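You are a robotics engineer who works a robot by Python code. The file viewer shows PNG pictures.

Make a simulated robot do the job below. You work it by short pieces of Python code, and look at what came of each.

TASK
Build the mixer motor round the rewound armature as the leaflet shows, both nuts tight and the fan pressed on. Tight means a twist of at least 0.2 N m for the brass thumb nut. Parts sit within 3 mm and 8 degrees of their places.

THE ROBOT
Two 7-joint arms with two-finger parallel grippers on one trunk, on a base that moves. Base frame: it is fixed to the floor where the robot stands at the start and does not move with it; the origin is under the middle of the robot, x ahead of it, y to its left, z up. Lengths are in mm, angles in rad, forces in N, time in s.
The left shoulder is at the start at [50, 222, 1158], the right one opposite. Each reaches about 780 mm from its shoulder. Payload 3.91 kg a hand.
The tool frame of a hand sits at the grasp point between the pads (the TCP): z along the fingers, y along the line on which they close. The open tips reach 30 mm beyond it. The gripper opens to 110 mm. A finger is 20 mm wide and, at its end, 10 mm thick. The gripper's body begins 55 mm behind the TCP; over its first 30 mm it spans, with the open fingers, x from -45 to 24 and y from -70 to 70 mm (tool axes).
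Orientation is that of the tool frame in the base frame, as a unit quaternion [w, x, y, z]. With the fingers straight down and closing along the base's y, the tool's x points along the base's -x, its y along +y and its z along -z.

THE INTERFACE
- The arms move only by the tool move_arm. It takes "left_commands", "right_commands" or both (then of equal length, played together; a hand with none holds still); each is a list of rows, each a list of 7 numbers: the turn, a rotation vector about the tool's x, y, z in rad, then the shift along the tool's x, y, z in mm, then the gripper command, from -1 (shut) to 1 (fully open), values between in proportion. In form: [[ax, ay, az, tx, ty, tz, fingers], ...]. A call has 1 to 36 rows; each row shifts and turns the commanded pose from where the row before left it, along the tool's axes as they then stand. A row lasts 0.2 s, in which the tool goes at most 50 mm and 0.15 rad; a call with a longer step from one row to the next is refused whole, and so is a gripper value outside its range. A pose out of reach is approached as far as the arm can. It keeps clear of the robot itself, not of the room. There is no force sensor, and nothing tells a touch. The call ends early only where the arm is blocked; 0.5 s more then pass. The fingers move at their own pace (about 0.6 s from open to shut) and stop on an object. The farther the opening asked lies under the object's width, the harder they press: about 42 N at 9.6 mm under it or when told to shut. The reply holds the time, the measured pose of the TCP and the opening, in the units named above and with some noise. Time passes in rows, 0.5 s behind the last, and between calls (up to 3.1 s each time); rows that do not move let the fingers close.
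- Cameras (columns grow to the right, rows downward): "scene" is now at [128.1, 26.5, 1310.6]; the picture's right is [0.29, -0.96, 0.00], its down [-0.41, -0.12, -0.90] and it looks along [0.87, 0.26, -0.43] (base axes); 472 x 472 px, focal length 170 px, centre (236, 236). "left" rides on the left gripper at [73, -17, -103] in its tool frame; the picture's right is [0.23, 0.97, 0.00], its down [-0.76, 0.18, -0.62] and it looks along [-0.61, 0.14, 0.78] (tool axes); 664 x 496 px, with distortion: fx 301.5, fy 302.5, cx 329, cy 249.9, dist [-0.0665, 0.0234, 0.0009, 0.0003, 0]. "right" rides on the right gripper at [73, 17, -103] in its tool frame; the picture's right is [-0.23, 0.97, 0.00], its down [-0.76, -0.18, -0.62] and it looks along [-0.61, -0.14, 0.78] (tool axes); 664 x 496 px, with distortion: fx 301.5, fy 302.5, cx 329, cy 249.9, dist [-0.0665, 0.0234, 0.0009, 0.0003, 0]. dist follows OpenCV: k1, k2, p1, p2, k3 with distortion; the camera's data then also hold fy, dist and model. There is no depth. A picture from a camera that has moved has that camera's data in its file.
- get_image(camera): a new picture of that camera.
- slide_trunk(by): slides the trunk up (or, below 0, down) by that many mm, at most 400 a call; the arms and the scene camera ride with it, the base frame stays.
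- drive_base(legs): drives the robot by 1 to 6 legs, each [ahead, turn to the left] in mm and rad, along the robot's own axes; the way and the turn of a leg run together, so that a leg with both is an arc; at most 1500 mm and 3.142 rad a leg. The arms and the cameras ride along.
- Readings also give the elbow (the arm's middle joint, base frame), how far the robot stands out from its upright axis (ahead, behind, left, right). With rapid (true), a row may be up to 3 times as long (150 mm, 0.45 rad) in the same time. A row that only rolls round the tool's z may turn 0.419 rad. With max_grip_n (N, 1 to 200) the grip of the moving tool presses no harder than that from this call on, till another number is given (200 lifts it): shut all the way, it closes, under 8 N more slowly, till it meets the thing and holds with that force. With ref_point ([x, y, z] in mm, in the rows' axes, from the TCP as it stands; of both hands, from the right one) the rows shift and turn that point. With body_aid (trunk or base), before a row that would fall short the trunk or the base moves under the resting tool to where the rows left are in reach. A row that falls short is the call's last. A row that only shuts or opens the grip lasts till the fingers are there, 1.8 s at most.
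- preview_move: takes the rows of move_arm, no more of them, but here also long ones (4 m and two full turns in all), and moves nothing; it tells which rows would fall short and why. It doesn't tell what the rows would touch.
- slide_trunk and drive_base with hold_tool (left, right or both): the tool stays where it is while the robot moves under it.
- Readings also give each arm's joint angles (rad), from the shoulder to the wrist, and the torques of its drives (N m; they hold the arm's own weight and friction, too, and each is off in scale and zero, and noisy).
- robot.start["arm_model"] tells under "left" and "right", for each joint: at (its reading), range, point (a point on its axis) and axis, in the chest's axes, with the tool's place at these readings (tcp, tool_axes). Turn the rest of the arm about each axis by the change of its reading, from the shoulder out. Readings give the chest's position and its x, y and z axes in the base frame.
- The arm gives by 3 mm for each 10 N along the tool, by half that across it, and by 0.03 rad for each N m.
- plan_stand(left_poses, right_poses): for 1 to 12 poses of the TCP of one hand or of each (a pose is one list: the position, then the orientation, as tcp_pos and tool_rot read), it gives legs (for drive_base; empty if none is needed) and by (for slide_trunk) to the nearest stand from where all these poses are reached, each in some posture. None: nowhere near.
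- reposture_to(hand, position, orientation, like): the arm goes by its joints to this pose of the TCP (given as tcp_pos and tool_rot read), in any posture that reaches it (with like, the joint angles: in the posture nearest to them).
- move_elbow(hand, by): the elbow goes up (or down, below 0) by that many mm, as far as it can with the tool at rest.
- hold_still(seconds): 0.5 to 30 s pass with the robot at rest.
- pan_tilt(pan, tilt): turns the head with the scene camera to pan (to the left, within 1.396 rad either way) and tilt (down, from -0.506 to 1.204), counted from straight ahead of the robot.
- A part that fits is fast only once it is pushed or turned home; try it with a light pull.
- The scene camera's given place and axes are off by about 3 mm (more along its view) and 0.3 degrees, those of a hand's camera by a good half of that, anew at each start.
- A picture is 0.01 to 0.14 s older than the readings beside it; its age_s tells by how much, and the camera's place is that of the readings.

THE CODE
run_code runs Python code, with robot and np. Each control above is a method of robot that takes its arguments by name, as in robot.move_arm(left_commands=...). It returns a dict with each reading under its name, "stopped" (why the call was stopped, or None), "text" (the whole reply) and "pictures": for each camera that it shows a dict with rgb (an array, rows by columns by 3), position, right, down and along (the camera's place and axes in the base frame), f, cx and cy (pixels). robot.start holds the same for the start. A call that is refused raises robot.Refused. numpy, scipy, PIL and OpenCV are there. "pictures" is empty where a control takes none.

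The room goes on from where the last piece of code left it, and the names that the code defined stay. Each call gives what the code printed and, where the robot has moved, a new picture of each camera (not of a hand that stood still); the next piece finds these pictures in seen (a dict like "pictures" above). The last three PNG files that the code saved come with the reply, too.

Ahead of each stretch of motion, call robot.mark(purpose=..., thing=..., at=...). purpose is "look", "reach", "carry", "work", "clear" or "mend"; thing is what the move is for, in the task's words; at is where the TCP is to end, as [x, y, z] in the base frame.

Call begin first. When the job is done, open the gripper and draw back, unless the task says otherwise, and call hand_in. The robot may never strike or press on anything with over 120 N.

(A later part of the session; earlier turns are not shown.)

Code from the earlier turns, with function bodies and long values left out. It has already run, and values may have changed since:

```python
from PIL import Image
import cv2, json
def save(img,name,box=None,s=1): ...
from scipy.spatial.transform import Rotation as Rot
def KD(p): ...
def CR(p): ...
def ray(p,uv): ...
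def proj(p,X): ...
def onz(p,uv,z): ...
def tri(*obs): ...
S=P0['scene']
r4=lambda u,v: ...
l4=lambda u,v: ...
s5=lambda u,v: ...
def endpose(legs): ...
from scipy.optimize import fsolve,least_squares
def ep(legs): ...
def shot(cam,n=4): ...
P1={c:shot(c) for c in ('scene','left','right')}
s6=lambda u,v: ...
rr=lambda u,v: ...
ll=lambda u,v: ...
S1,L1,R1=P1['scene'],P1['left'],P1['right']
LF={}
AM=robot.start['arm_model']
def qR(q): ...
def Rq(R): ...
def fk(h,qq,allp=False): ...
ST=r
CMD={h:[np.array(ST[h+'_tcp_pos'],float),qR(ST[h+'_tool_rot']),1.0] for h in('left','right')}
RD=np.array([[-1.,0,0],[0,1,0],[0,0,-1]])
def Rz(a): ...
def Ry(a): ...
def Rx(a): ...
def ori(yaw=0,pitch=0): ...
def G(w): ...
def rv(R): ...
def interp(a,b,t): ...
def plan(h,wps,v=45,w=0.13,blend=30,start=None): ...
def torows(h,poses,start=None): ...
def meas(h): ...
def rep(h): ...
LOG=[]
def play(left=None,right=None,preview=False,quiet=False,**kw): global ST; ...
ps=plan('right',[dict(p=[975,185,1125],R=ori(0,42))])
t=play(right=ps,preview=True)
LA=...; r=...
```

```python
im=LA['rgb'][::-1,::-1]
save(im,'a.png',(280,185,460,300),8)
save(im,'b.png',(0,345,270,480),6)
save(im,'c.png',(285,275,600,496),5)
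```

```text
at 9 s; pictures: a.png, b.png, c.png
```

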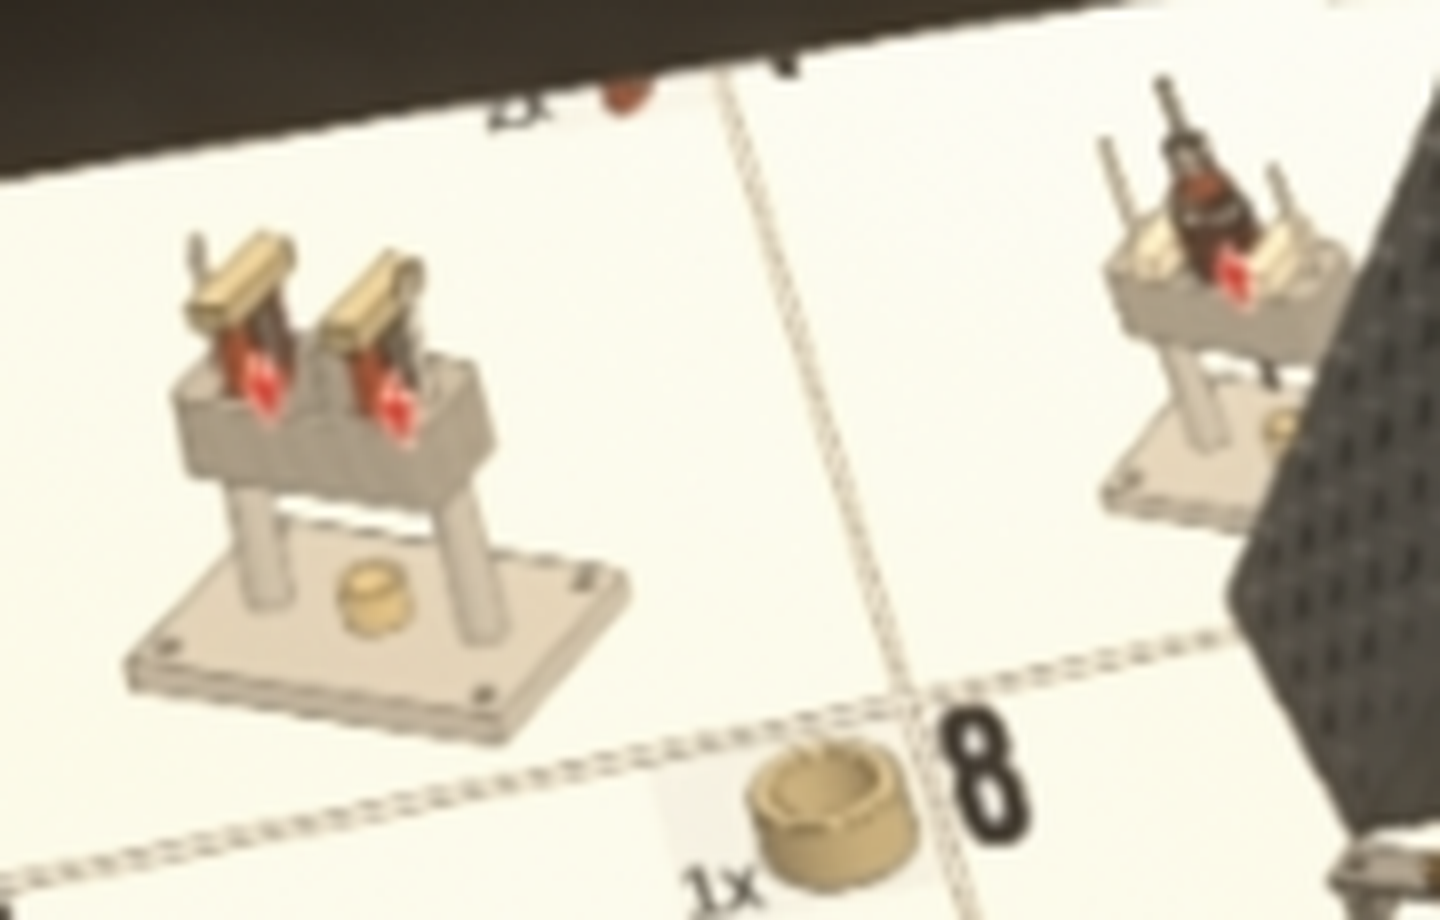

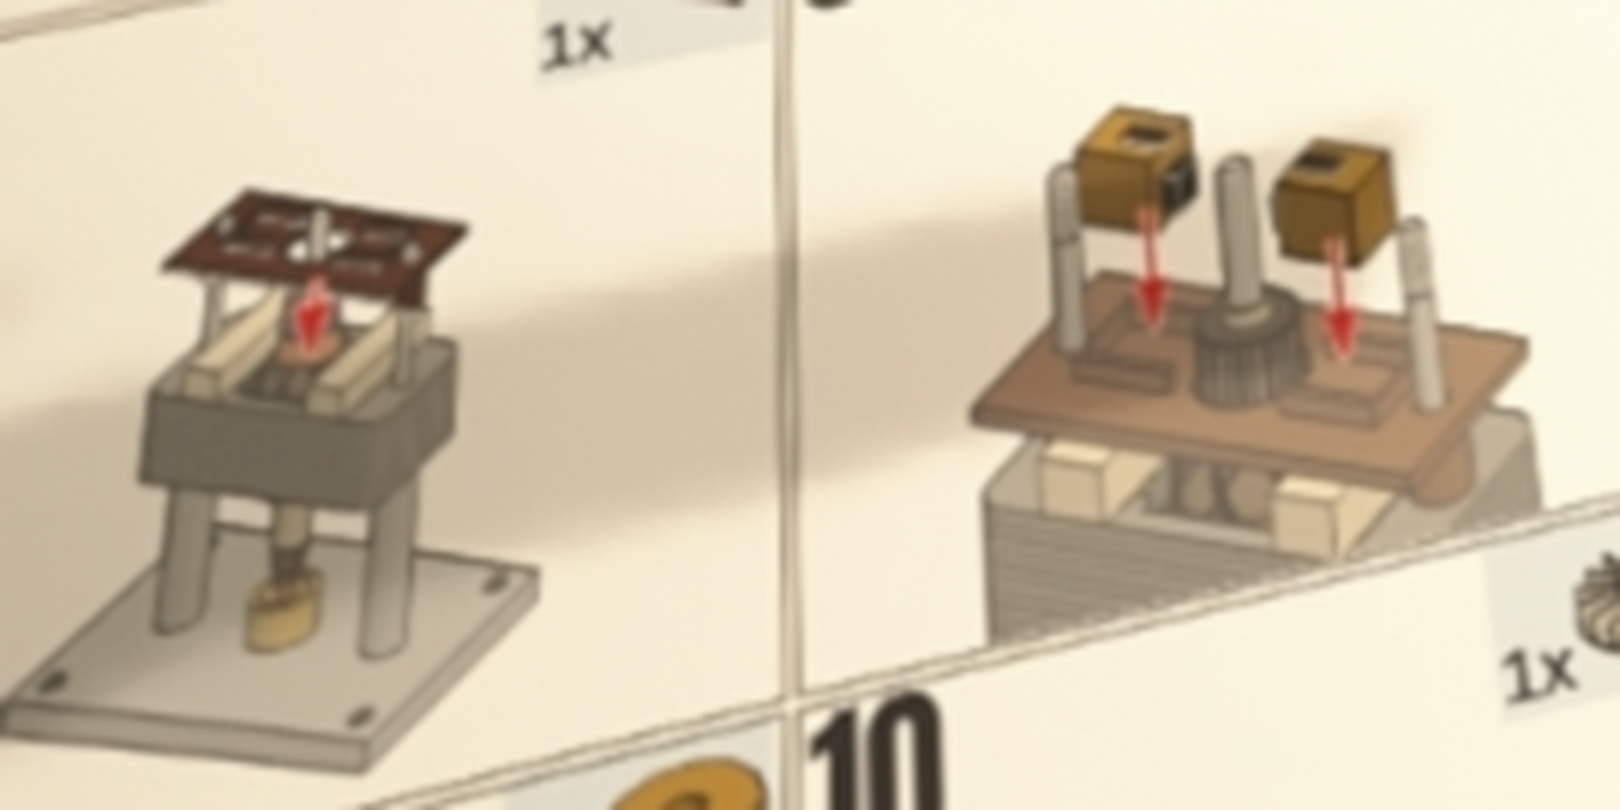

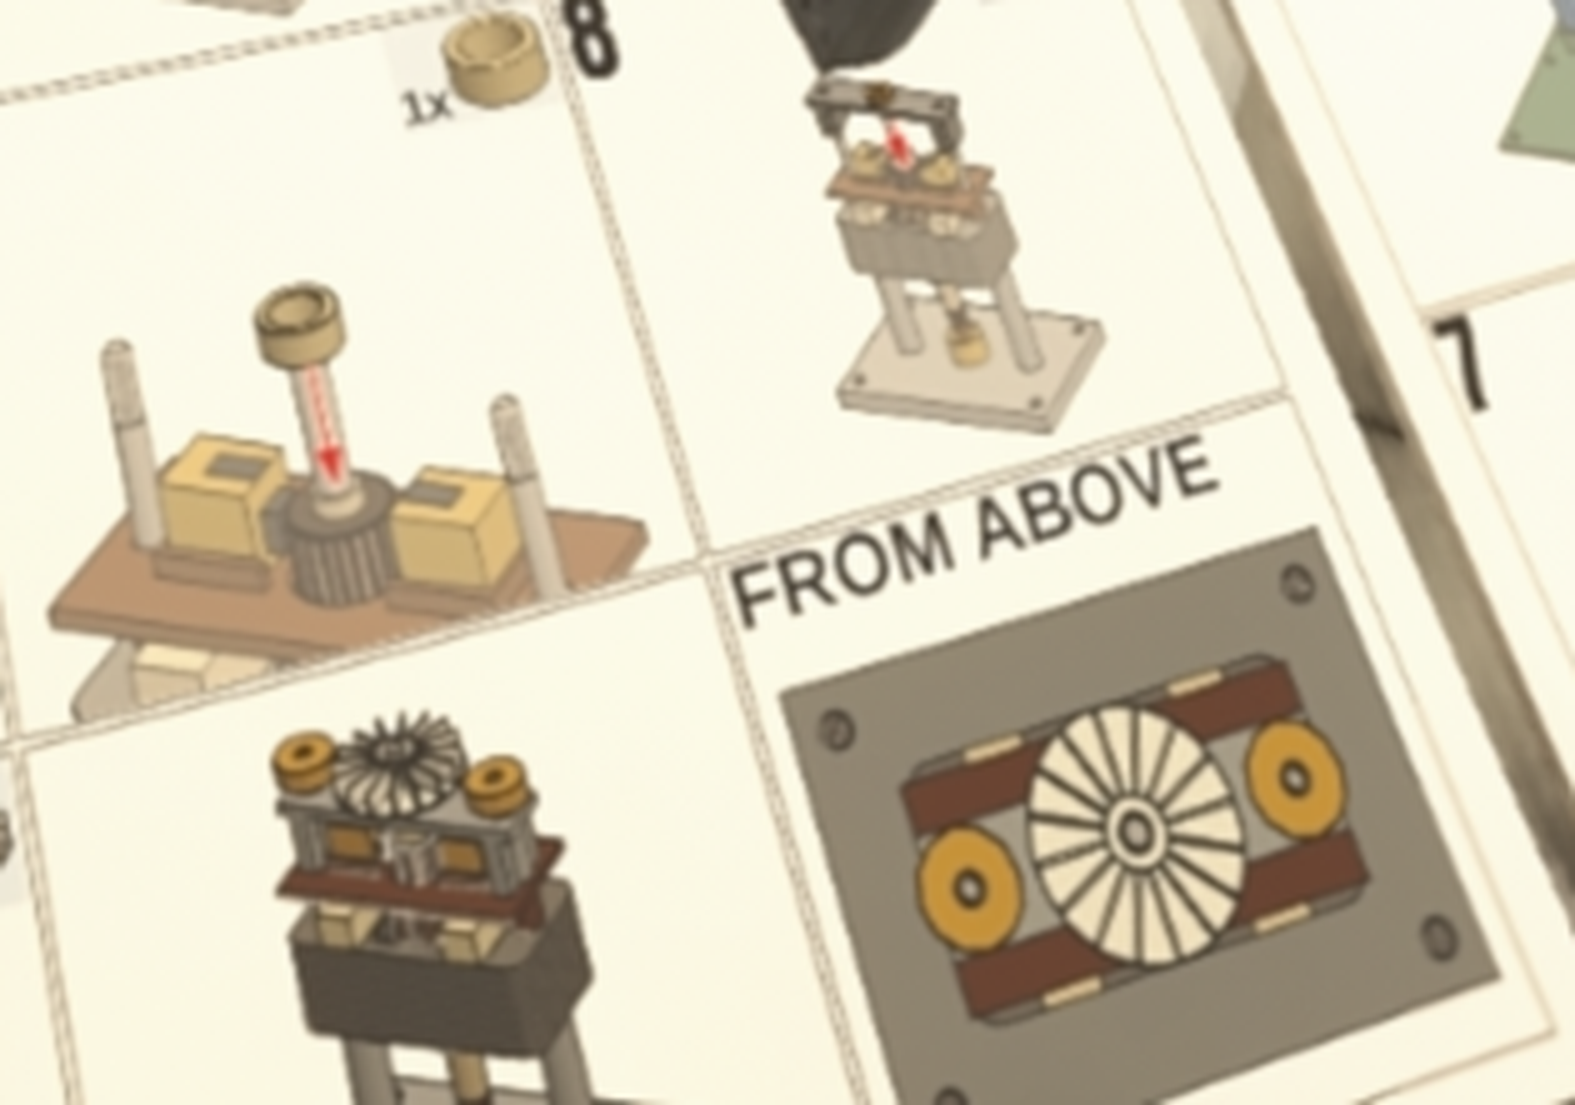

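```python
def pose(p,R): return [float(x) for x in p]+Rq(R)
for name,kw in dict(arm=dict(left_poses=[pose([928,251,985],ori(-90))]),coil=dict(left_poses=[pose([928,335,910],ori(-90)),pose([928,400,910],ori(-90))]),
   bridge=dict(right_poses=[pose([930,100,870],ori(90))]),both=dict(left_poses=[pose([928,251,985],ori(-90))],right_poses=[pose([930,100,870],ori(90))])).items():
    r=robot.plan_stand(**kw);print(name,r['text'])
for z in (0,100,200,300,600,750): print(z,onz(S1,(203,381),z),onz(S1,(270,381),z))
print('edge',onz(S1,(240,330),822),onz(S1,(240,337),795))
print('shelf', onz(S1,(240,345),200),onz(S1,(240,345),300), 'leg foot',onz(S1,(131,365),0),onz(S1,(336,358),0))
for p in ([928,251,985],[900,251,985],[928,335,910],[928,400,910]):
    t=robot.preview_move(left_commands=torows('left',[[np.array(p,float),ori(-90),1]]))['text'];print(p,t)
for p in ([930,100,870],):
    t=robot.preview_move(right_commands=torows('right',[[np.array(p,float),ori(90),1]]))['text'];print(p,t)
```

```text
arm legs: [[0.0, -1.571], [75.0, 0.0], [0.0, 1.047]]
by: 0.0
coil legs: [[0.0, -0.524]]
by: 0.0
bridge legs: [[0.0, 0.524]]
by: -100.0
both legs: None
by: None
0 [503.19 405.09   0.  ] [494.3   20.42   0.  ]
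100 [496.51 390.43 100.  ] [488.31  35.83 100.  ]
200 [489.82 375.77 200.  ] [482.32  51.23 200.  ]
300 [483.14 361.1  300.  ] [476.33  66.64 300.  ]
600 [463.09 317.11 600.  ] [458.37 112.85 600.  ]
750 [453.07 295.12 750.  ] [449.39 135.96 750.  ]
edge [541.33 204.87 822.  ] [532.64 204.76 795.  ]
shelf [635.31 190.63 200.  ] [615.15 193.12 300.  ] leg foot [587.14 848.51   0.  ] [ 592.9  -405.49    0.  ]
[928, 251, 985] left hand would fall short: row 1 (row 1: joint 1, 2 at its end (1 is at the shoulder); short by 202.0 mm and 0.733 rad; no clear posture reaches the last pose from here; it does with the base 200.0 mm ahead and 0.0 to the left; it does with the tool turned by [-0.367, -0.367, 0.0] rad about the base axes; with body_aid the robot looks for a place from which the rows are in reach)
[900, 251, 985] left hand would fall short: row 1 (row 1: joint 1, 2 at its end (1 is at the shoulder); short by 183.0 mm and 0.681 rad; no clear posture reaches the last pose from here; it does with the base 100.0 mm ahead and 0.0 to the left; it does with the tool turned by [-0.192, -0.192, 0.0] rad about the base axes; with body_aid the robot looks for a place from which the rows are in reach)
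[928, 335, 910] left hand would fall short: row 1 (row 1: joint 1, 2 at its end (1 is at the shoulder); short by 167.0 mm and 0.646 rad; the last pose is in reach with the trunk moved by -50.0 mm; with body_aid the robot looks for a place from which the rows are in reach)
[928, 400, 910] left hand would fall short: row 1 (row 1: joint 1, 2 at its end (1 is at the shoulder); short by 131.0 mm and 0.559 rad; another posture of the arm reaches the last pose; with body_aid the robot looks for a place from which the rows are in reach)
[930, 100, 870] right hand would fall short: row 1 (row 1: joint 7 at its end (1 is at the shoulder); short by 173.0 mm and 1.082 rad; no clear posture reaches the last pose from here; it does with the base 100.0 mm ahead and 0.0 to the left; it does with the tool turned by [0.0, -0.524, 0.0] rad about the base axes; with body_aid the robot looks for a place from which the rows are in reach)
at 9 s; pictures: scene
```

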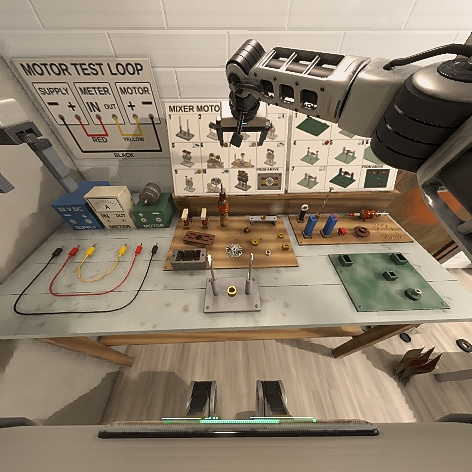

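```python
def fkc(h,qq,c,C):
    m=AM[h];R=np.eye(3);t=np.zeros(3);pts=[]
    for i in range(7):
        p=np.array(m['point'][i]);a=np.array(m['axis'][i]);a=a/np.linalg.norm(a)
        pts.append(R@p+t)
        Ri=cv2.Rodrigues(a*(qq[i]-m['at'][i]))[0]
        t=R@(p-Ri@p)+t;R=R@Ri
    return C@(R@np.array(m['tcp'])+t)+c,C@R@np.array(m['tool_axes']).T,[C@p+c for p in pts]
def ik(h,p,R,q0,dx=0,wq=0.5,qref=None):
    C=np.array(ST['chest axes']).T;c=np.array(ST['chest position'])+C@[dx,0,0]
    rg=np.array(AM[h]['range']);q0=np.clip(q0,rg[:,0]+.02,rg[:,1]-.02);qref=q0 if qref is None else qref
    def f(x):
        P,RR,_=fkc(h,x,c,C);return np.r_[P-p,200*cv2.Rodrigues(RR@R.T)[0].ravel(),wq*(x-qref)]
    s=least_squares(f,q0,bounds=(rg[:,0]+.01,rg[:,1]-.01))
    return s.x,np.linalg.norm(s.fun[:6]),fkc(h,s.x,c,C)[2][3]
for h,poses in (('left',[([745,358,900],-90),([633,225,1040],-90),([633,225,950],-90),([928,400,910],-90),([928,251,985],-90),([928,251,1100],-90)]),
   ('right',[([633,225,1020],90),([633,180,1020],0),([633,270,1020],0),([930,100,870],90),([790,215,860],90),([800,35,860],0)])):
    seeds={'left':[[1.0,.6,1.0,1.5,1.0,1.3,0],[1.0,.6,-1.0,1.5,1.0,1.3,0],[1,.6,1,1.5,-2,-1.3,0],ST['left_joint angles']],'right':[ST['right_joint angles'],[1.,.6,-1,1.5,2,-1.3,0]]}[h]
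    for sd in seeds:
        print(h,'seed',sd)
        for p,y in poses:
            x,e,el=ik(h,np.array(p,float),ori(y),np.array(sd,float),55);print('  ',p,y,x,round(e,1),el.round())
```

```text
left seed [1.0, 0.6, 1.0, 1.5, 1.0, 1.3, 0]
   [745, 358, 900] -90 [ 2.05 -0.39  2.56  1.76  1.22  1.12  0.59] 102.4 [ 660.  330. 1271.]
   [633, 225, 1040] -90 [ 2.7  -0.39  2.56  2.5   1.2   1.32  0.18] 215.4 [ 538.  333. 1403.]
   [633, 225, 950] -90 [ 2.3  -0.39  2.56  2.5   1.53  1.32 -0.15] 215.8 [ 623.  331. 1332.]
   [928, 400, 910] -90 [ 1.06 -0.39  0.65  1.05  2.36  1.85  1.27] 0.0 [ 655.  332. 1034.]
   [928, 251, 985] -90 [ 1.21 -0.39  0.13  0.76  2.85  1.98  1.8 ] 6.3 [ 669.  322. 1079.]
   [928, 251, 1100] -90 [ 1.64 -0.39  0.42  0.36  2.72  2.    1.84] 9.7 [ 680.  327. 1196.]
left seed [1.0, 0.6, -1.0, 1.5, 1.0, 1.3, 0]
   [745, 358, 900] -90 [ 1.36  0.76 -1.56  1.98 -1.76  1.51  2.82] 0.0 [ 636.  624. 1110.]
   [633, 225, 1040] -90 [ 2.09  0.3  -1.76  2.12  1.99 -1.3   0.17] 0.0 [ 661.  504. 1299.]
   [633, 225, 950] -90 [ 2.04  0.19 -2.03  2.16  1.8  -1.04  0.25] 0.0 [ 675.  473. 1282.]
   [928, 400, 910] -90 [ 1.89  0.25 -2.56  1.05 -0.75  1.04  2.  ] 0.0 [ 690.  495. 1232.]
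   [928, 251, 985] -90 [ 1.95 -0.12 -2.56  0.8  -0.53  1.25  2.12] 0.0 [ 685.  388. 1250.]
   [928, 251, 1100] -90 [ 2.08 -0.15 -2.56  0.62 -0.43  1.52  2.05] 0.0 [ 668.  377. 1286.]
left seed [1, 0.6, 1, 1.5, -2, -1.3, 0]
   [745, 358, 900] -90 [ 2.09 -0.39  2.56  2.12 -1.43 -1.06  2.99] 121.9 [ 655.  331. 1281.]
   [633, 225, 1040] -90 [ 2.55 -0.39  2.56  2.5  -1.77 -1.34  2.99] 220.9 [ 573.  332. 1381.]
   [633, 225, 950] -90 [ 2.3  -0.39  2.56  2.5  -1.61 -1.32  2.99] 215.7 [ 623.  331. 1331.]
   [928, 400, 910] -90 [ 1.98 -0.39  2.56  1.68 -1.24 -0.76  2.99] 130.2 [ 667.  330. 1253.]
   [928, 251, 985] -90 [ 2.03 -0.39  2.56  1.56 -1.31 -1.08  2.99] 214.2 [ 662.  330. 1266.]
   [928, 251, 1100] -90 [ 2.29 -0.39  2.56  1.66 -1.44 -1.16  2.99] 237.2 [ 625.  331. 1330.]
left seed [-0.377, 2.182, 0.543, 1.688, 2.14, -1.587, 0.401]
   [745, 358, 900] -90 [-1.14  2.56  0.81  2.    1.72 -0.96 -0.32] 5.9 [ 648.  587. 1251.]
   [633, 225, 1040] -90 [-1.14  2.56  1.45  2.28  1.91 -1.26  0.1 ] 51.5 [ 646.  582. 1263.]
   [633, 225, 950] -90 [-1.14  2.56  1.14  2.35  1.69 -0.99  0.12] 67.6 [ 648.  584. 1257.]
   [928, 400, 910] -90 [-1.14  2.56  0.75  1.49  2.01 -0.88 -0.9 ] 62.2 [ 648.  587. 1250.]
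   [928, 251, 985] -90 [-1.14  2.56  1.06  1.64  1.89 -0.94 -0.62] 116.2 [ 648.  584. 1256.]
   [928, 251, 1100] -90 [-1.14  2.56  1.33  1.53  1.9  -1.23 -0.63] 107.3 [ 647.  583. 1261.]
right seed [1.84, 0.038, -1.688, 0.841, -1.834, 1.168, -2.276]
   [633, 225, 1020] 90 [ 1.81  0.23 -1.58  2.07 -1.35  1.5  -2.91] 0.0 [ 681.  -59. 1227.]
   [633, 180, 1020] 0 [ 2.07  0.36 -1.82  2.19 -1.21  1.26 -1.45] 0.0 [ 647.  -97. 1291.]
   [633, 270, 1020] 0 [ 1.82  0.07 -1.59  1.93 -1.34  1.48 -1.32] 0.0 [ 685.  -13. 1231.]
   [930, 100, 870] 90 [ 1.91  0.16 -2.56  1.56 -1.77  0.56 -2.99] 105.0 [ 680.  -46. 1239.]
   [790, 215, 860] 90 [ 1.84  0.03 -2.28  1.69 -1.57  0.84 -2.99] 48.5 [ 687.   -6. 1225.]
   [800, 35, 860] 0 [ 1.52  0.69 -1.86  1.69 -1.65  1.26 -2.15] 0.0 [ 634. -184. 1140.]
right seed [1.0, 0.6, -1, 1.5, 2, -1.3, 0]
   [633, 225, 1020] 90 [ 1.53  0.2  -1.35  2.07  1.64 -1.78  0.28] 0.0 [ 691.  -51. 1149.]
   [633, 180, 1020] 0 [ 1.54  0.36 -1.34  2.19  1.67 -1.77  1.81] 0.0 [ 679.  -99. 1152.]
   [633, 270, 1020] 0 [ 1.59  0.06 -1.41  1.93  1.65 -1.72  1.86] 0.0 [ 695.   -9. 1166.]
   [930, 100, 870] 90 [ 1.37  0.19 -1.52  0.83  1.41 -1.45 -0.96] 0.0 [ 686.  -49. 1099.]
   [790, 215, 860] 90 [ 1.29  0.2  -1.56  1.46  1.3  -1.5  -0.33] 0.0 [ 680.  -51. 1076.]
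   [800, 35, 860] 0 [ 1.1   0.69 -1.29  1.69  1.21 -1.59  0.92] 0.0 [ 611. -183. 1053.]
at 9 s; pictures: none, as the robot has not moved
```

```python
CAMOFF={'left':np.array([73,-17,-103.]),'right':np.array([73,17,-103.])}
R=ori(12,22);p=np.array([785,235,1135.])-R@CAMOFF['right'];print(p)
ps=plan('right',[dict(p=p,R=R)])
if 'every row' in play(right=ps,preview=True):
    robot.mark(purpose="look",thing="leaflet's last row and the field coils",at=list(p))
    r=play(right=ps)
    LB=shot('right',6);save(LB['rgb'][::-1,::-1],'a.png',(0,170,664,496),2.5)
```

```text
[ 892.48  240.47 1066.85]
preview 5 every row is in reach
right tcp [ 891.4  242.6 1068.3] err [-1.08  2.13  1.45] rot err deg [-0.01 -0.15  0.16] w 110.0 q [ 1.78  0.   -1.62  0.95 -1.63  1.36 -2.4 ] tq [15.87  0.31  3.42 -0.27 -0.21 -0.1  -0.04] elbow [633.5, 8.9, 1218.1]
at 11 s; pictures: scene, right, a.png
```

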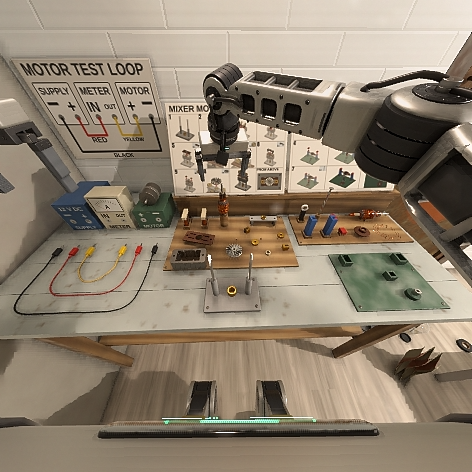

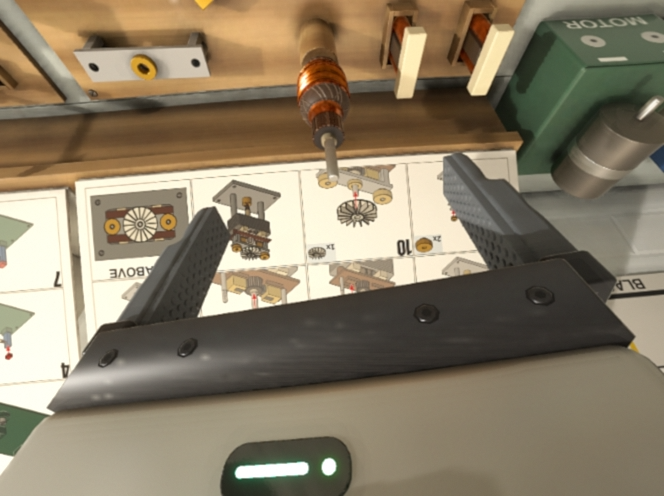

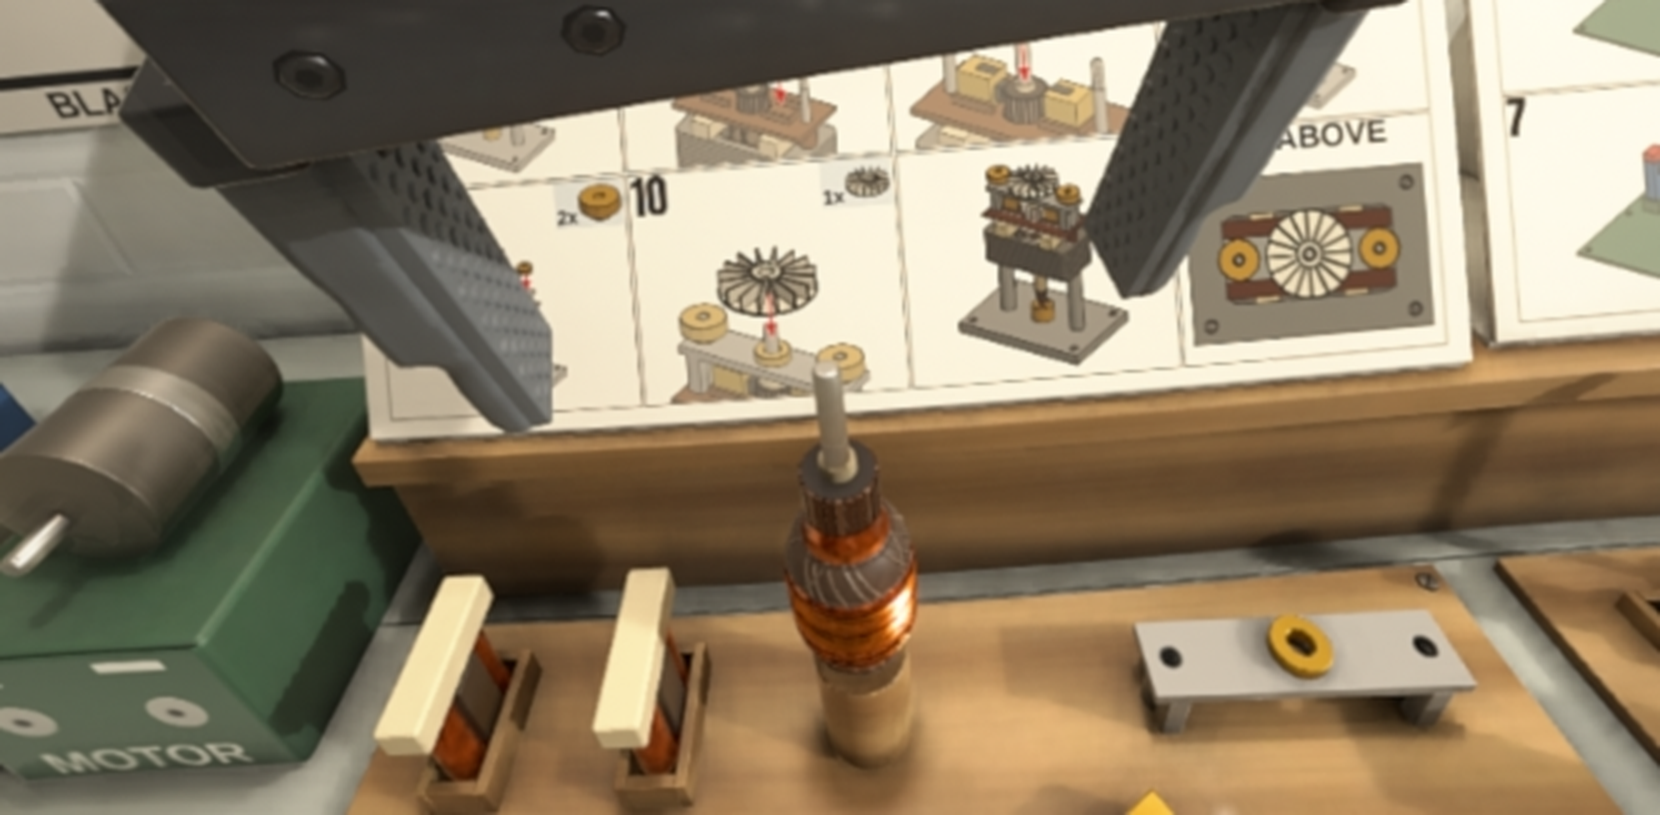

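```python
def crop(p,name,c,half,s=6,grid=True,marks=None):
    "crop round pixel c; labelled ticks in true pixel coords"
    if np.isscalar(half): half=(half,half)
    x0,y0=int(round(c[0]-half[0])),int(round(c[1]-half[1]));w,h=int(2*half[0]),int(2*half[1])
    M=np.array([[s,0,(-x0+.5)*s-.5],[0,s,(-y0+.5)*s-.5]],float)
    im=cv2.warpAffine(p['rgb'],M,(w*s,h*s),flags=cv2.INTER_CUBIC)
    im=np.ascontiguousarray(im)
    if grid:
        st=10 if s>=5 else 20
        for x in range(x0+(-x0)%st,x0+w,st):
            X=int((x-x0+.5)*s);cv2.line(im,(X,0),(X,8),(0,0,255),1);cv2.putText(im,str(x),(X-12,20),0,.38,(0,0,255),1,cv2.LINE_AA)
        for y in range(y0+(-y0)%st,y0+h,st):
            Y=int((y-y0+.5)*s);cv2.line(im,(0,Y),(8,Y),(0,0,255),1);cv2.putText(im,str(y),(10,Y+4),0,.38,(0,0,255),1,cv2.LINE_AA)
    for m in (marks or []):
        m=np.atleast_2d(m);pts=((m-[x0,y0]+.5)*s-.5)
        if len(m)==1: cv2.drawMarker(im,tuple(int(round(v)) for v in pts[0]),(0,255,0),cv2.MARKER_CROSS,9,1)
        else: cv2.polylines(im,[np.round(pts*16).astype(np.int32)],False,(0,255,0),1,cv2.LINE_AA,4)
    if name: Image.fromarray(im).save(name);print(name,'origin',x0,y0,'scale',s)
    return im
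crop(LB,'a.png',(410,95),(125,95),6)
crop(LB,'b.png',(330,210),(115,55),6)
sd=np.array(ST['right_joint angles'])
for az in (110,120,135):
  for pit in (-60,-75,-90):
    R=ori(az-180,pit);d=np.array([np.cos(np.radians(az)),np.sin(np.radians(az)),0])
    cam=np.array([633,225,1060.])-240*d;p=cam-R@CAMOFF['right']
    x,e,el=ik('right',p,R,np.array([1.2,.8,-1.5,1.8,-1,1.3,-.5]),55);print(az,pit,p.round(),x,round(e,1),el.round())
```

```text
a.png origin 285 0 scale 6
b.png origin 215 155 scale 6
110 -60 [681.  43. 945.] [ 0.99  1.18 -1.27  1.89 -0.78  1.21 -1.54] 0.0 [ 504. -275. 1090.]
110 -75 [672.  69. 963.] [ 0.84  1.12 -1.16  1.87 -0.58  1.21 -1.65] 0.0 [ 504. -268. 1066.]
110 -90 [664.  90. 987.] [ 0.66  1.05 -1.02  1.86 -0.42  1.23 -1.72] 0.0 [ 500. -257. 1036.]
120 -60 [712.  54. 945.] [ 1.03  0.97 -1.23  1.67 -0.82  1.43 -1.58] 0.0 [ 552. -243. 1069.]
120 -75 [698.  78. 963.] [ 0.91  0.93 -1.15  1.65 -0.64  1.44 -1.63] 0.0 [ 549. -236. 1046.]
120 -90 [687.  98. 987.] [ 0.76  0.87 -1.02  1.65 -0.49  1.46 -1.64] 0.0 [ 541. -224. 1016.]
135 -60 [753.  81. 945.] [ 1.14  0.66 -1.25  1.31 -0.87  1.72 -1.71] 0.0 [ 619. -178. 1060.]
135 -75 [734. 100. 963.] [ 1.03  0.63 -1.16  1.3  -0.71  1.76 -1.67] 0.0 [ 612. -170. 1034.]
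135 -90 [718. 116. 987.] [ 0.92  0.59 -1.06  1.32 -0.55  1.78 -1.61] 0.0 [ 602. -161. 1009.]
at 11 s; pictures: a.png, b.png
```

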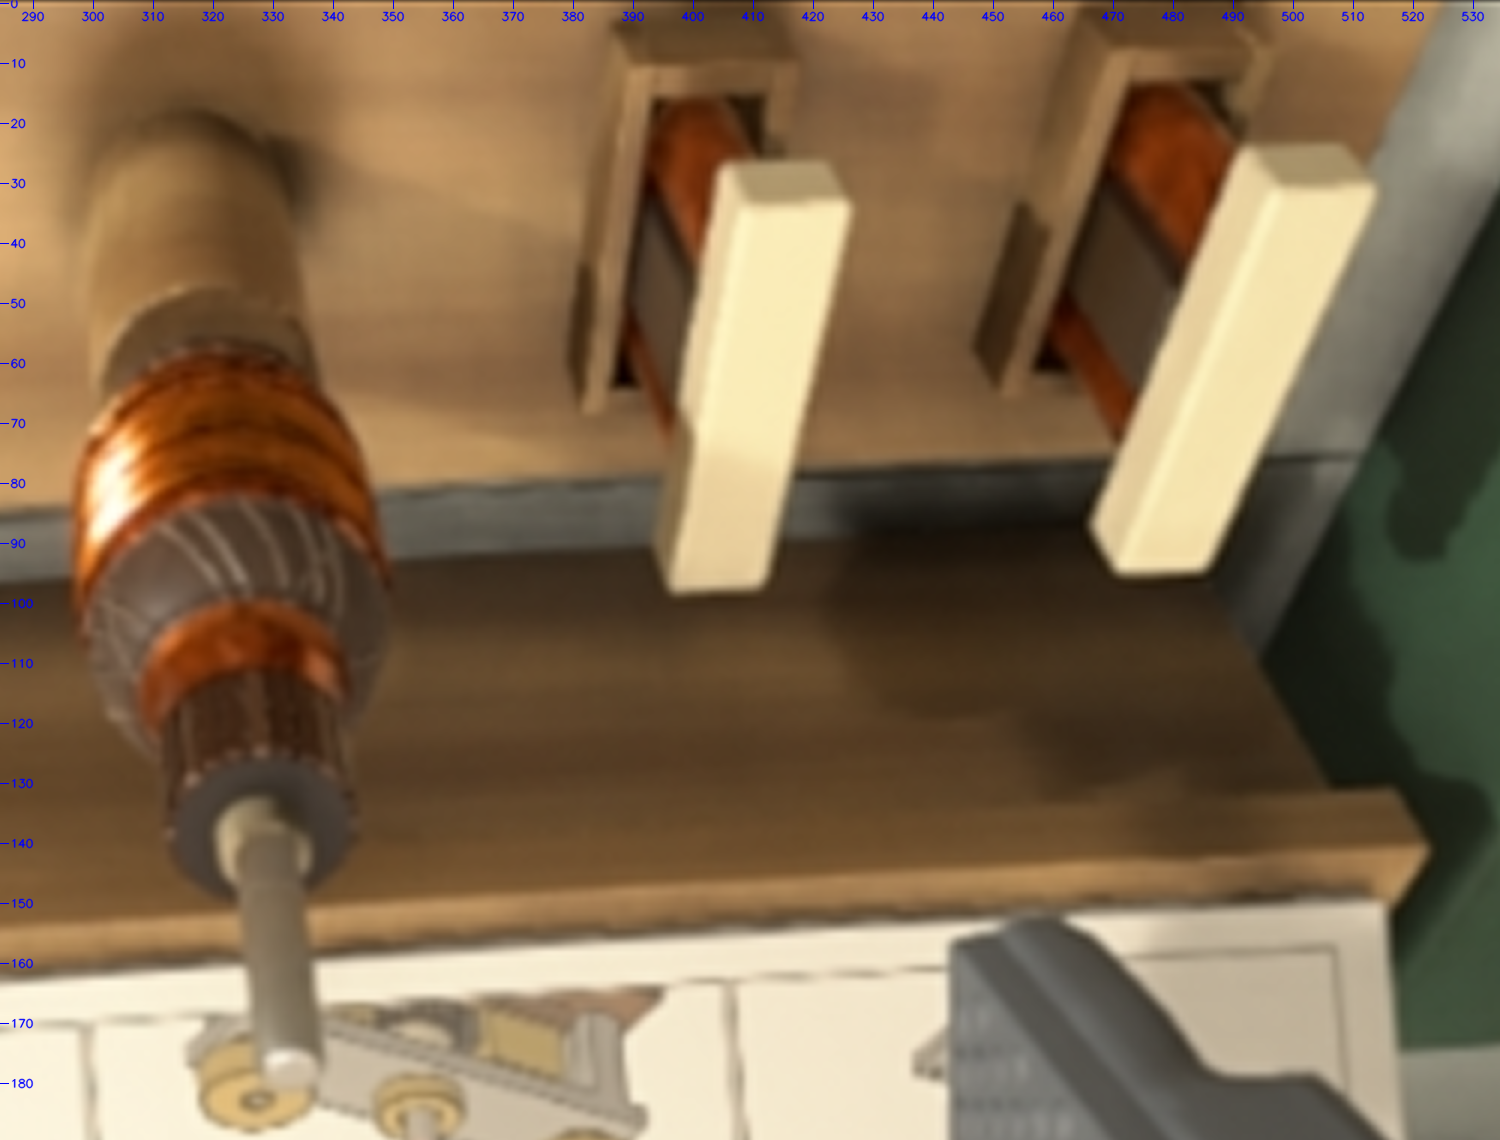

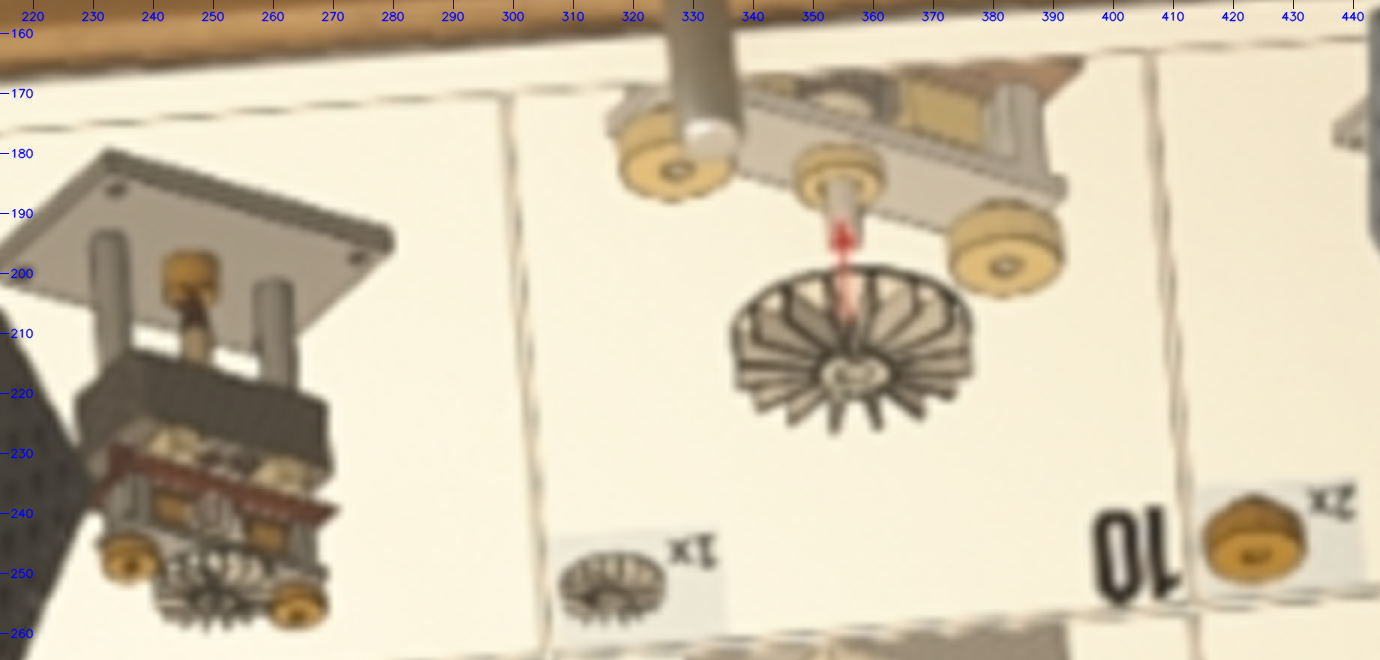

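```python
az=125;R=ori(az-180,-90);d=np.array([np.cos(np.radians(az)),np.sin(np.radians(az)),0])
cam=np.array([633,225,1085.])-265*d;pobs=cam-R@CAMOFF['right'];print(pobs,[ (pobs+R@[0,s*65,30]).round() for s in(1,-1)])
p=pobs-[55,-1,0]
mid=interp(CMD['right'],[p,R,1],.5)
ps=plan('right',[dict(p=[800,110,1085],R=mid[1],b=80),dict(p=p,R=R)])
t=play(right=ps,preview=True)
print([ (x[0]+x[1]@[0,0,30]).round() for x in ps])
if 'every row' in t:
    robot.mark(purpose="clear",thing="right hand to its watching place beside the motor frame",at=list(p))
    r=play(right=ps)
```

```text
[ 711.99   82.55 1012.  ] [array([ 748.,  144., 1012.]), array([ 642.,   70., 1012.])]
preview 18 every row is in reach
[array([ 896.,  235., 1040.]), array([ 882.,  220., 1041.]), array([ 868.,  206., 1043.]), array([ 854.,  192., 1045.]), array([ 841.,  178., 1048.]), array([ 827.,  165., 1050.]), array([ 813.,  152., 1053.]), array([ 798.,  142., 1053.]), array([ 783.,  133., 1053.]), array([ 766.,  126., 1051.]), array([ 750.,  122., 1048.]), array([ 732.,  119., 1043.]), array([ 715.,  117., 1037.]), array([ 698.,  115., 1032.]), array([ 681.,  114., 1026.]), array([ 664.,  112., 1021.]), array([ 648.,  109., 1015.]), array([ 640.,  108., 1012.])]
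right tcp [ 654.7   82.9 1013. ] err [-2.29 -0.65  1.  ] rot err deg [0.   0.18 0.2 ] w 110.0 q [ 1.05  0.86 -1.29  1.51 -0.33  1.57 -1.71] tq [11.04  2.58  4.68  2.84  1.08  0.2   0.02] elbow [521.5, -219.5, 1059.1]
at 15 s; pictures: scene, right
```

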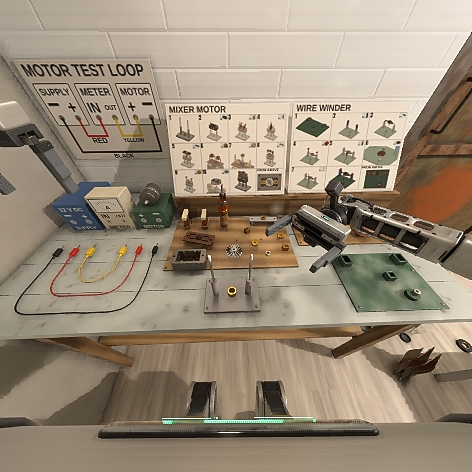

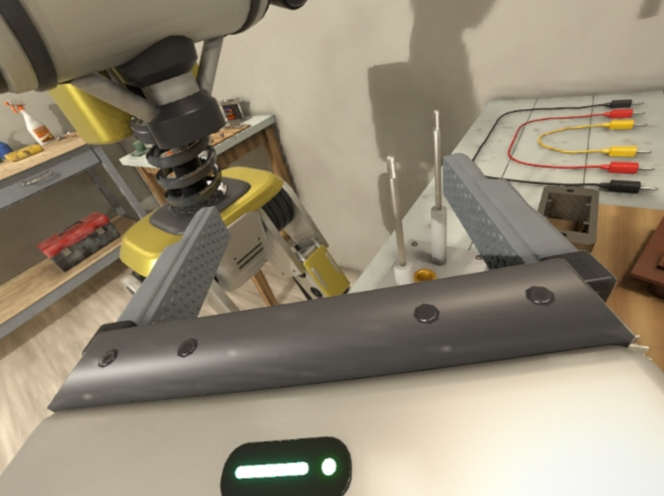

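```python
OB0=shot('right',6)
def sync(r,hands=('left','right')):
    global ST
    ST=r
    for h in hands:
        p,R=meas(h);CMD[h]=[p,R,CMD[h][2]]
robot.mark(purpose="reach",thing="far row of the parts tray",at=[763,574,1142])
r=robot.drive_base(legs=[[55,0]]);print(r['text']);sync(r)
OB1=shot('right',6);L2=shot('left',6);S2=shot('scene',6)
```

```text
clock: 18.2
left_tcp_pos: [747.7, 574.0, 1142.9]
left_tool_rot: [0.0, 0.011, 1.0, 0.0]
left_width: 110.1
left_joint angles: [-0.379, 2.178, 0.541, 1.691, 2.136, -1.583, 0.401]
left_joint torques: [6.92, 7.67, 4.97, -2.56, -0.18, 0.11, -0.04]
left_elbow: [479.2, 678.3, 1317.6]
right_tcp_pos: [695.6, 80.9, 1013.5]
right_tool_rot: [0.629, -0.326, -0.627, -0.325]
right_width: 110.0
right_joint angles: [1.052, 0.86, -1.295, 1.515, -0.325, 1.576, -1.71]
right_joint torques: [11.97, 2.3, 5.05, 2.73, 1.07, 0.3, 0.0]
right_elbow: [560.8, -220.6, 1060.3]
trunk travel left (down, up): [-401.0, 81.0]
robot x, y, heading: [336.1, 216.9, -0.025]
stands out: [526.0, 293.0, 533.0, 503.0]
chest position: [336.0, 219.0, 1159.4]
chest axes: [[0.9998, -0.0223, 0.0], [0.0223, 0.9998, 0.0], [0.0, 0.0, 1.0]]
head pan, tilt: [-0.002, 0.801]
stopped in leg 1: the robot was blocked (the scanner: something stands in the base's way); the commanded pose is now the measured one
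at 18 s; pictures: scene, right, left
```

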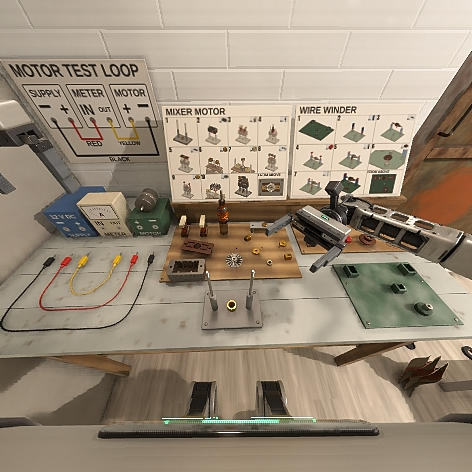

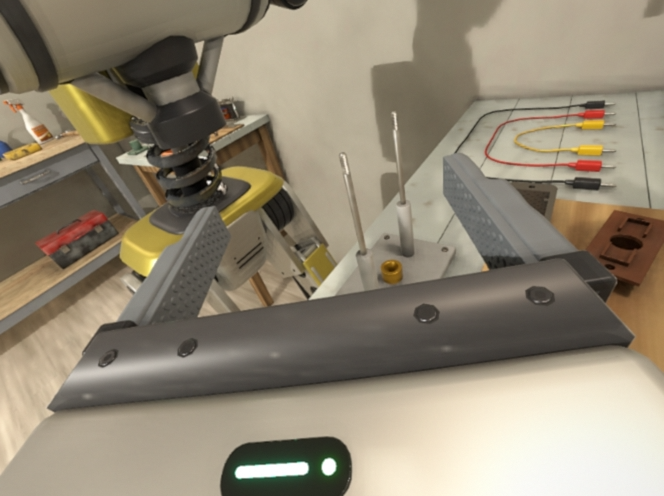

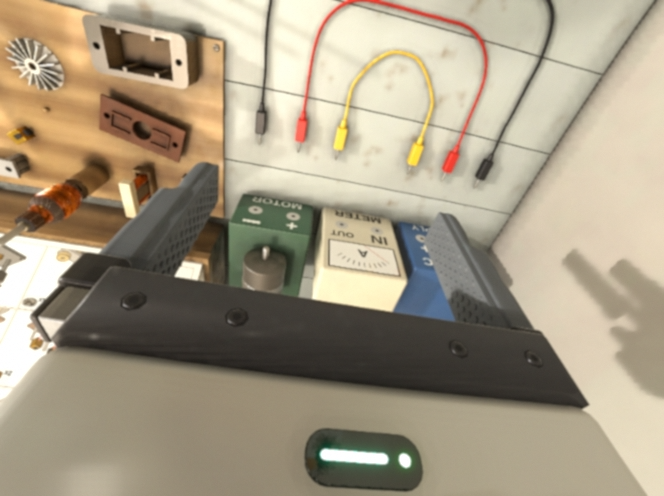

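```python
q0=np.array(ST['left_joint angles'])
ptar=np.array([700,350,1090.])
for sd in ([1.5,0.6,-1.4,2.1,1.6,-1.7,0],[2.0,0.7,-1.9,2.1,1.9,-1.3,0],[1.0,0.7,-1.0,2.1,1.4,-1.9,0]):
    x,e,el=ik('left',ptar,ori(-90),np.array(sd));print(x,e,el)
    for t in np.linspace(0,1,9):
        P,RR,pts=fk('left',q0+(x-q0)*t,True);print('   ',P.round(),RR[:,2],pts[3].round())
for p in ([928,251,975],[928,251,1035],[900,251,1100],[928,335,905],[928,400,905],[928,335,970],[633,225,1100],[633,225,940]):
    x,e,el=ik('left',np.array(p,float),ori(-90),np.array([1.5,0.3,-1.5,1.5,1.6,-1.6,0]));print(p,x,round(e,1),el.round())
```

```text
[ 1.67  0.71 -1.25  2.03  1.81 -1.88 -0.18] 0.00038981014544444467 [ 630.99  614.83 1188.11]
    [ 747.  574. 1143.] [-0. -0. -1.] [ 478.  677. 1319.]
    [ 714.  624. 1131.] [ 0.02 -0.09 -1.  ] [ 432.  708. 1284.]
    [ 692.  638. 1102.] [ 0.03 -0.21 -0.98] [ 408.  728. 1234.]
    [ 688.  619. 1071.] [ 0.01 -0.33 -0.94] [ 411.  737. 1180.]
    [ 696.  574. 1050.] [-0.03 -0.42 -0.91] [ 439.  733. 1135.]
    [ 708.  513. 1046.] [-0.09 -0.44 -0.9 ] [ 487.  718. 1110.]
    [ 714.  448. 1056.] [-0.13 -0.37 -0.92] [ 543.  692. 1110.]
    [ 710.  391. 1073.] [-0.11 -0.22 -0.97] [ 594.  657. 1138.]
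    [ 700.  350. 1090.] [ 0. -0. -1.] [ 631.  615. 1188.]
[ 2.13  0.73 -1.79  2.03  2.01 -1.54 -0.31] 0.00033748865146667 [ 596.13  619.35 1280.81]
    [ 747.  574. 1143.] [-0. -0. -1.] [ 478.  677. 1319.]
    [ 715.  626. 1132.] [ 0.06 -0.12 -0.99] [ 425.  708. 1285.]
    [ 698.  635. 1102.] [ 0.09 -0.28 -0.96] [ 399.  729. 1233.]
    [ 701.  604. 1071.] [ 0.09 -0.43 -0.9 ] [ 407.  737. 1180.]
    [ 715.  544. 1057.] [ 0.04 -0.54 -0.84] [ 444.  733. 1142.]
    [ 724.  471. 1061.] [-0.05 -0.55 -0.83] [ 497.  718. 1133.]
    [ 720.  405. 1074.] [-0.11 -0.46 -0.88] [ 551.  692. 1156.]
    [ 708.  361. 1083.] [-0.1  -0.27 -0.96] [ 588.  659. 1209.]
    [ 700.  350. 1090.] [ 0. -0. -1.] [ 596.  619. 1281.]
[ 1.53  0.67 -1.08  2.03  1.75 -2.   -0.16] 0.0004240071267183328 [ 639.86  604.46 1157.64]
    [ 747.  574. 1143.] [-0. -0. -1.] [ 478.  677. 1319.]
    [ 713.  623. 1130.] [ 0.01 -0.08 -1.  ] [ 434.  708. 1282.]
    [ 690.  638. 1101.] [ 0.01 -0.2  -0.98] [ 410.  729. 1231.]
    [ 684.  621. 1069.] [-0.02 -0.31 -0.95] [ 413.  737. 1176.]
    [ 691.  579. 1046.] [-0.06 -0.39 -0.92] [ 441.  733. 1128.]
    [ 703.  521. 1040.] [-0.12 -0.41 -0.91] [ 487.  716. 1098.]
    [ 710.  457. 1050.] [-0.15 -0.34 -0.93] [ 543.  688. 1093.]
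    [ 709.  398. 1069.] [-0.12 -0.2  -0.97] [ 598.  650. 1114.]
    [ 700.  350. 1090.] [ 0. -0. -1.] [ 640.  604. 1158.]
[928, 251, 975] [ 1.57 -0.01 -1.54  0.63  1.55 -1.59 -0.91] 0.0 [ 688.  411. 1160.]
[928, 251, 1035] [ 1.67 -0.03 -1.51  0.57  1.57 -1.69 -0.94] 0.0 [ 685.  404. 1191.]
[900, 251, 1100] [ 1.77  0.05 -1.45  0.76  1.62 -1.81 -0.82] 0.0 [ 682.  428. 1222.]
[928, 335, 905] [ 1.45  0.24 -1.57  0.84  1.51 -1.47 -0.95] 0.0 [ 684.  486. 1125.]
[928, 400, 905] [ 1.45  0.4  -1.57  0.92  1.51 -1.47 -1.03] 0.0 [ 673.  532. 1126.]
[928, 335, 970] [ 1.56  0.26 -1.54  0.88  1.54 -1.59 -0.93] 0.0 [ 685.  491. 1156.]
[633, 225, 1100] [ 1.78  0.3  -1.3   2.    1.89 -1.78  0.22] 0.0 [ 675.  503. 1224.]
[633, 225, 940] [ 1.49  0.33 -1.6   2.1   1.47 -1.56  0.23] 0.0 [ 680.  510. 1135.]
at 18 s; pictures: none, as the robot has not moved
```

```python
x,e,el=ik('left',ptar,ori(-90),np.array([1.8,0.7,-1.45,2.03,1.9,-1.75,-0.23]))
robot.mark(purpose="reach",thing="stator",at=list(ptar))
r=robot.reposture_to(hand='left',position=[float(v) for v in ptar],orientation=Rq(ori(-90)),like=[float(v) for v in x]);print(r['text'])
ST=r;CMD['left']=[ptar.copy(),ori(-90),1.0];rep('left')
L3=shot('left',6)
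```

```text
clock: 22.6
left_tcp_pos: [700.5, 349.7, 1090.7]
left_tool_rot: [0.001, 0.707, 0.707, 0.0]
left_width: 110.1
left_joint angles: [1.758, 0.733, -1.363, 2.033, 1.848, -1.801, -0.201]
left_joint torques: [9.56, -0.17, 5.58, -0.55, -0.24, 0.05, -0.05]
left_elbow: [626.4, 621.6, 1207.9]
right_tcp_pos: [695.8, 80.7, 1013.3]
right_tool_rot: [0.63, -0.326, -0.627, -0.324]
right_width: 110.0
right_joint angles: [1.049, 0.857, -1.293, 1.511, -0.328, 1.578, -1.712]
right_joint torques: [11.55, 2.19, 4.71, 2.81, 1.08, 0.27, 0.05]
right_elbow: [563.0, -221.5, 1060.9]
trunk travel left (down, up): [-401.0, 81.0]
robot x, y, heading: [336.1, 216.9, -0.025]
stands out: [526.0, 293.0, 470.0, 503.0]
chest position: [337.1, 218.6, 1160.6]
chest axes: [[0.9998, -0.0223, -0.0001], [0.0223, 0.9998, 0.0002], [0.0001, -0.0002, 1.0]]
head pan, tilt: [-0.002, 0.801]
left tcp [ 700.5  349.7 1090.7] err [ 0.5 -0.3  0.7] rot err deg [-0.08 -0.08 -0.  ] w 110.1 q [ 1.76  0.73 -1.36  2.03  1.85 -1.8  -0.2 ] tq [ 9.56 -0.17  5.58 -0.55 -0.24  0.05 -0.05] elbow [626.4, 621.6, 1207.9]
at 23 s; pictures: scene, right, left
```

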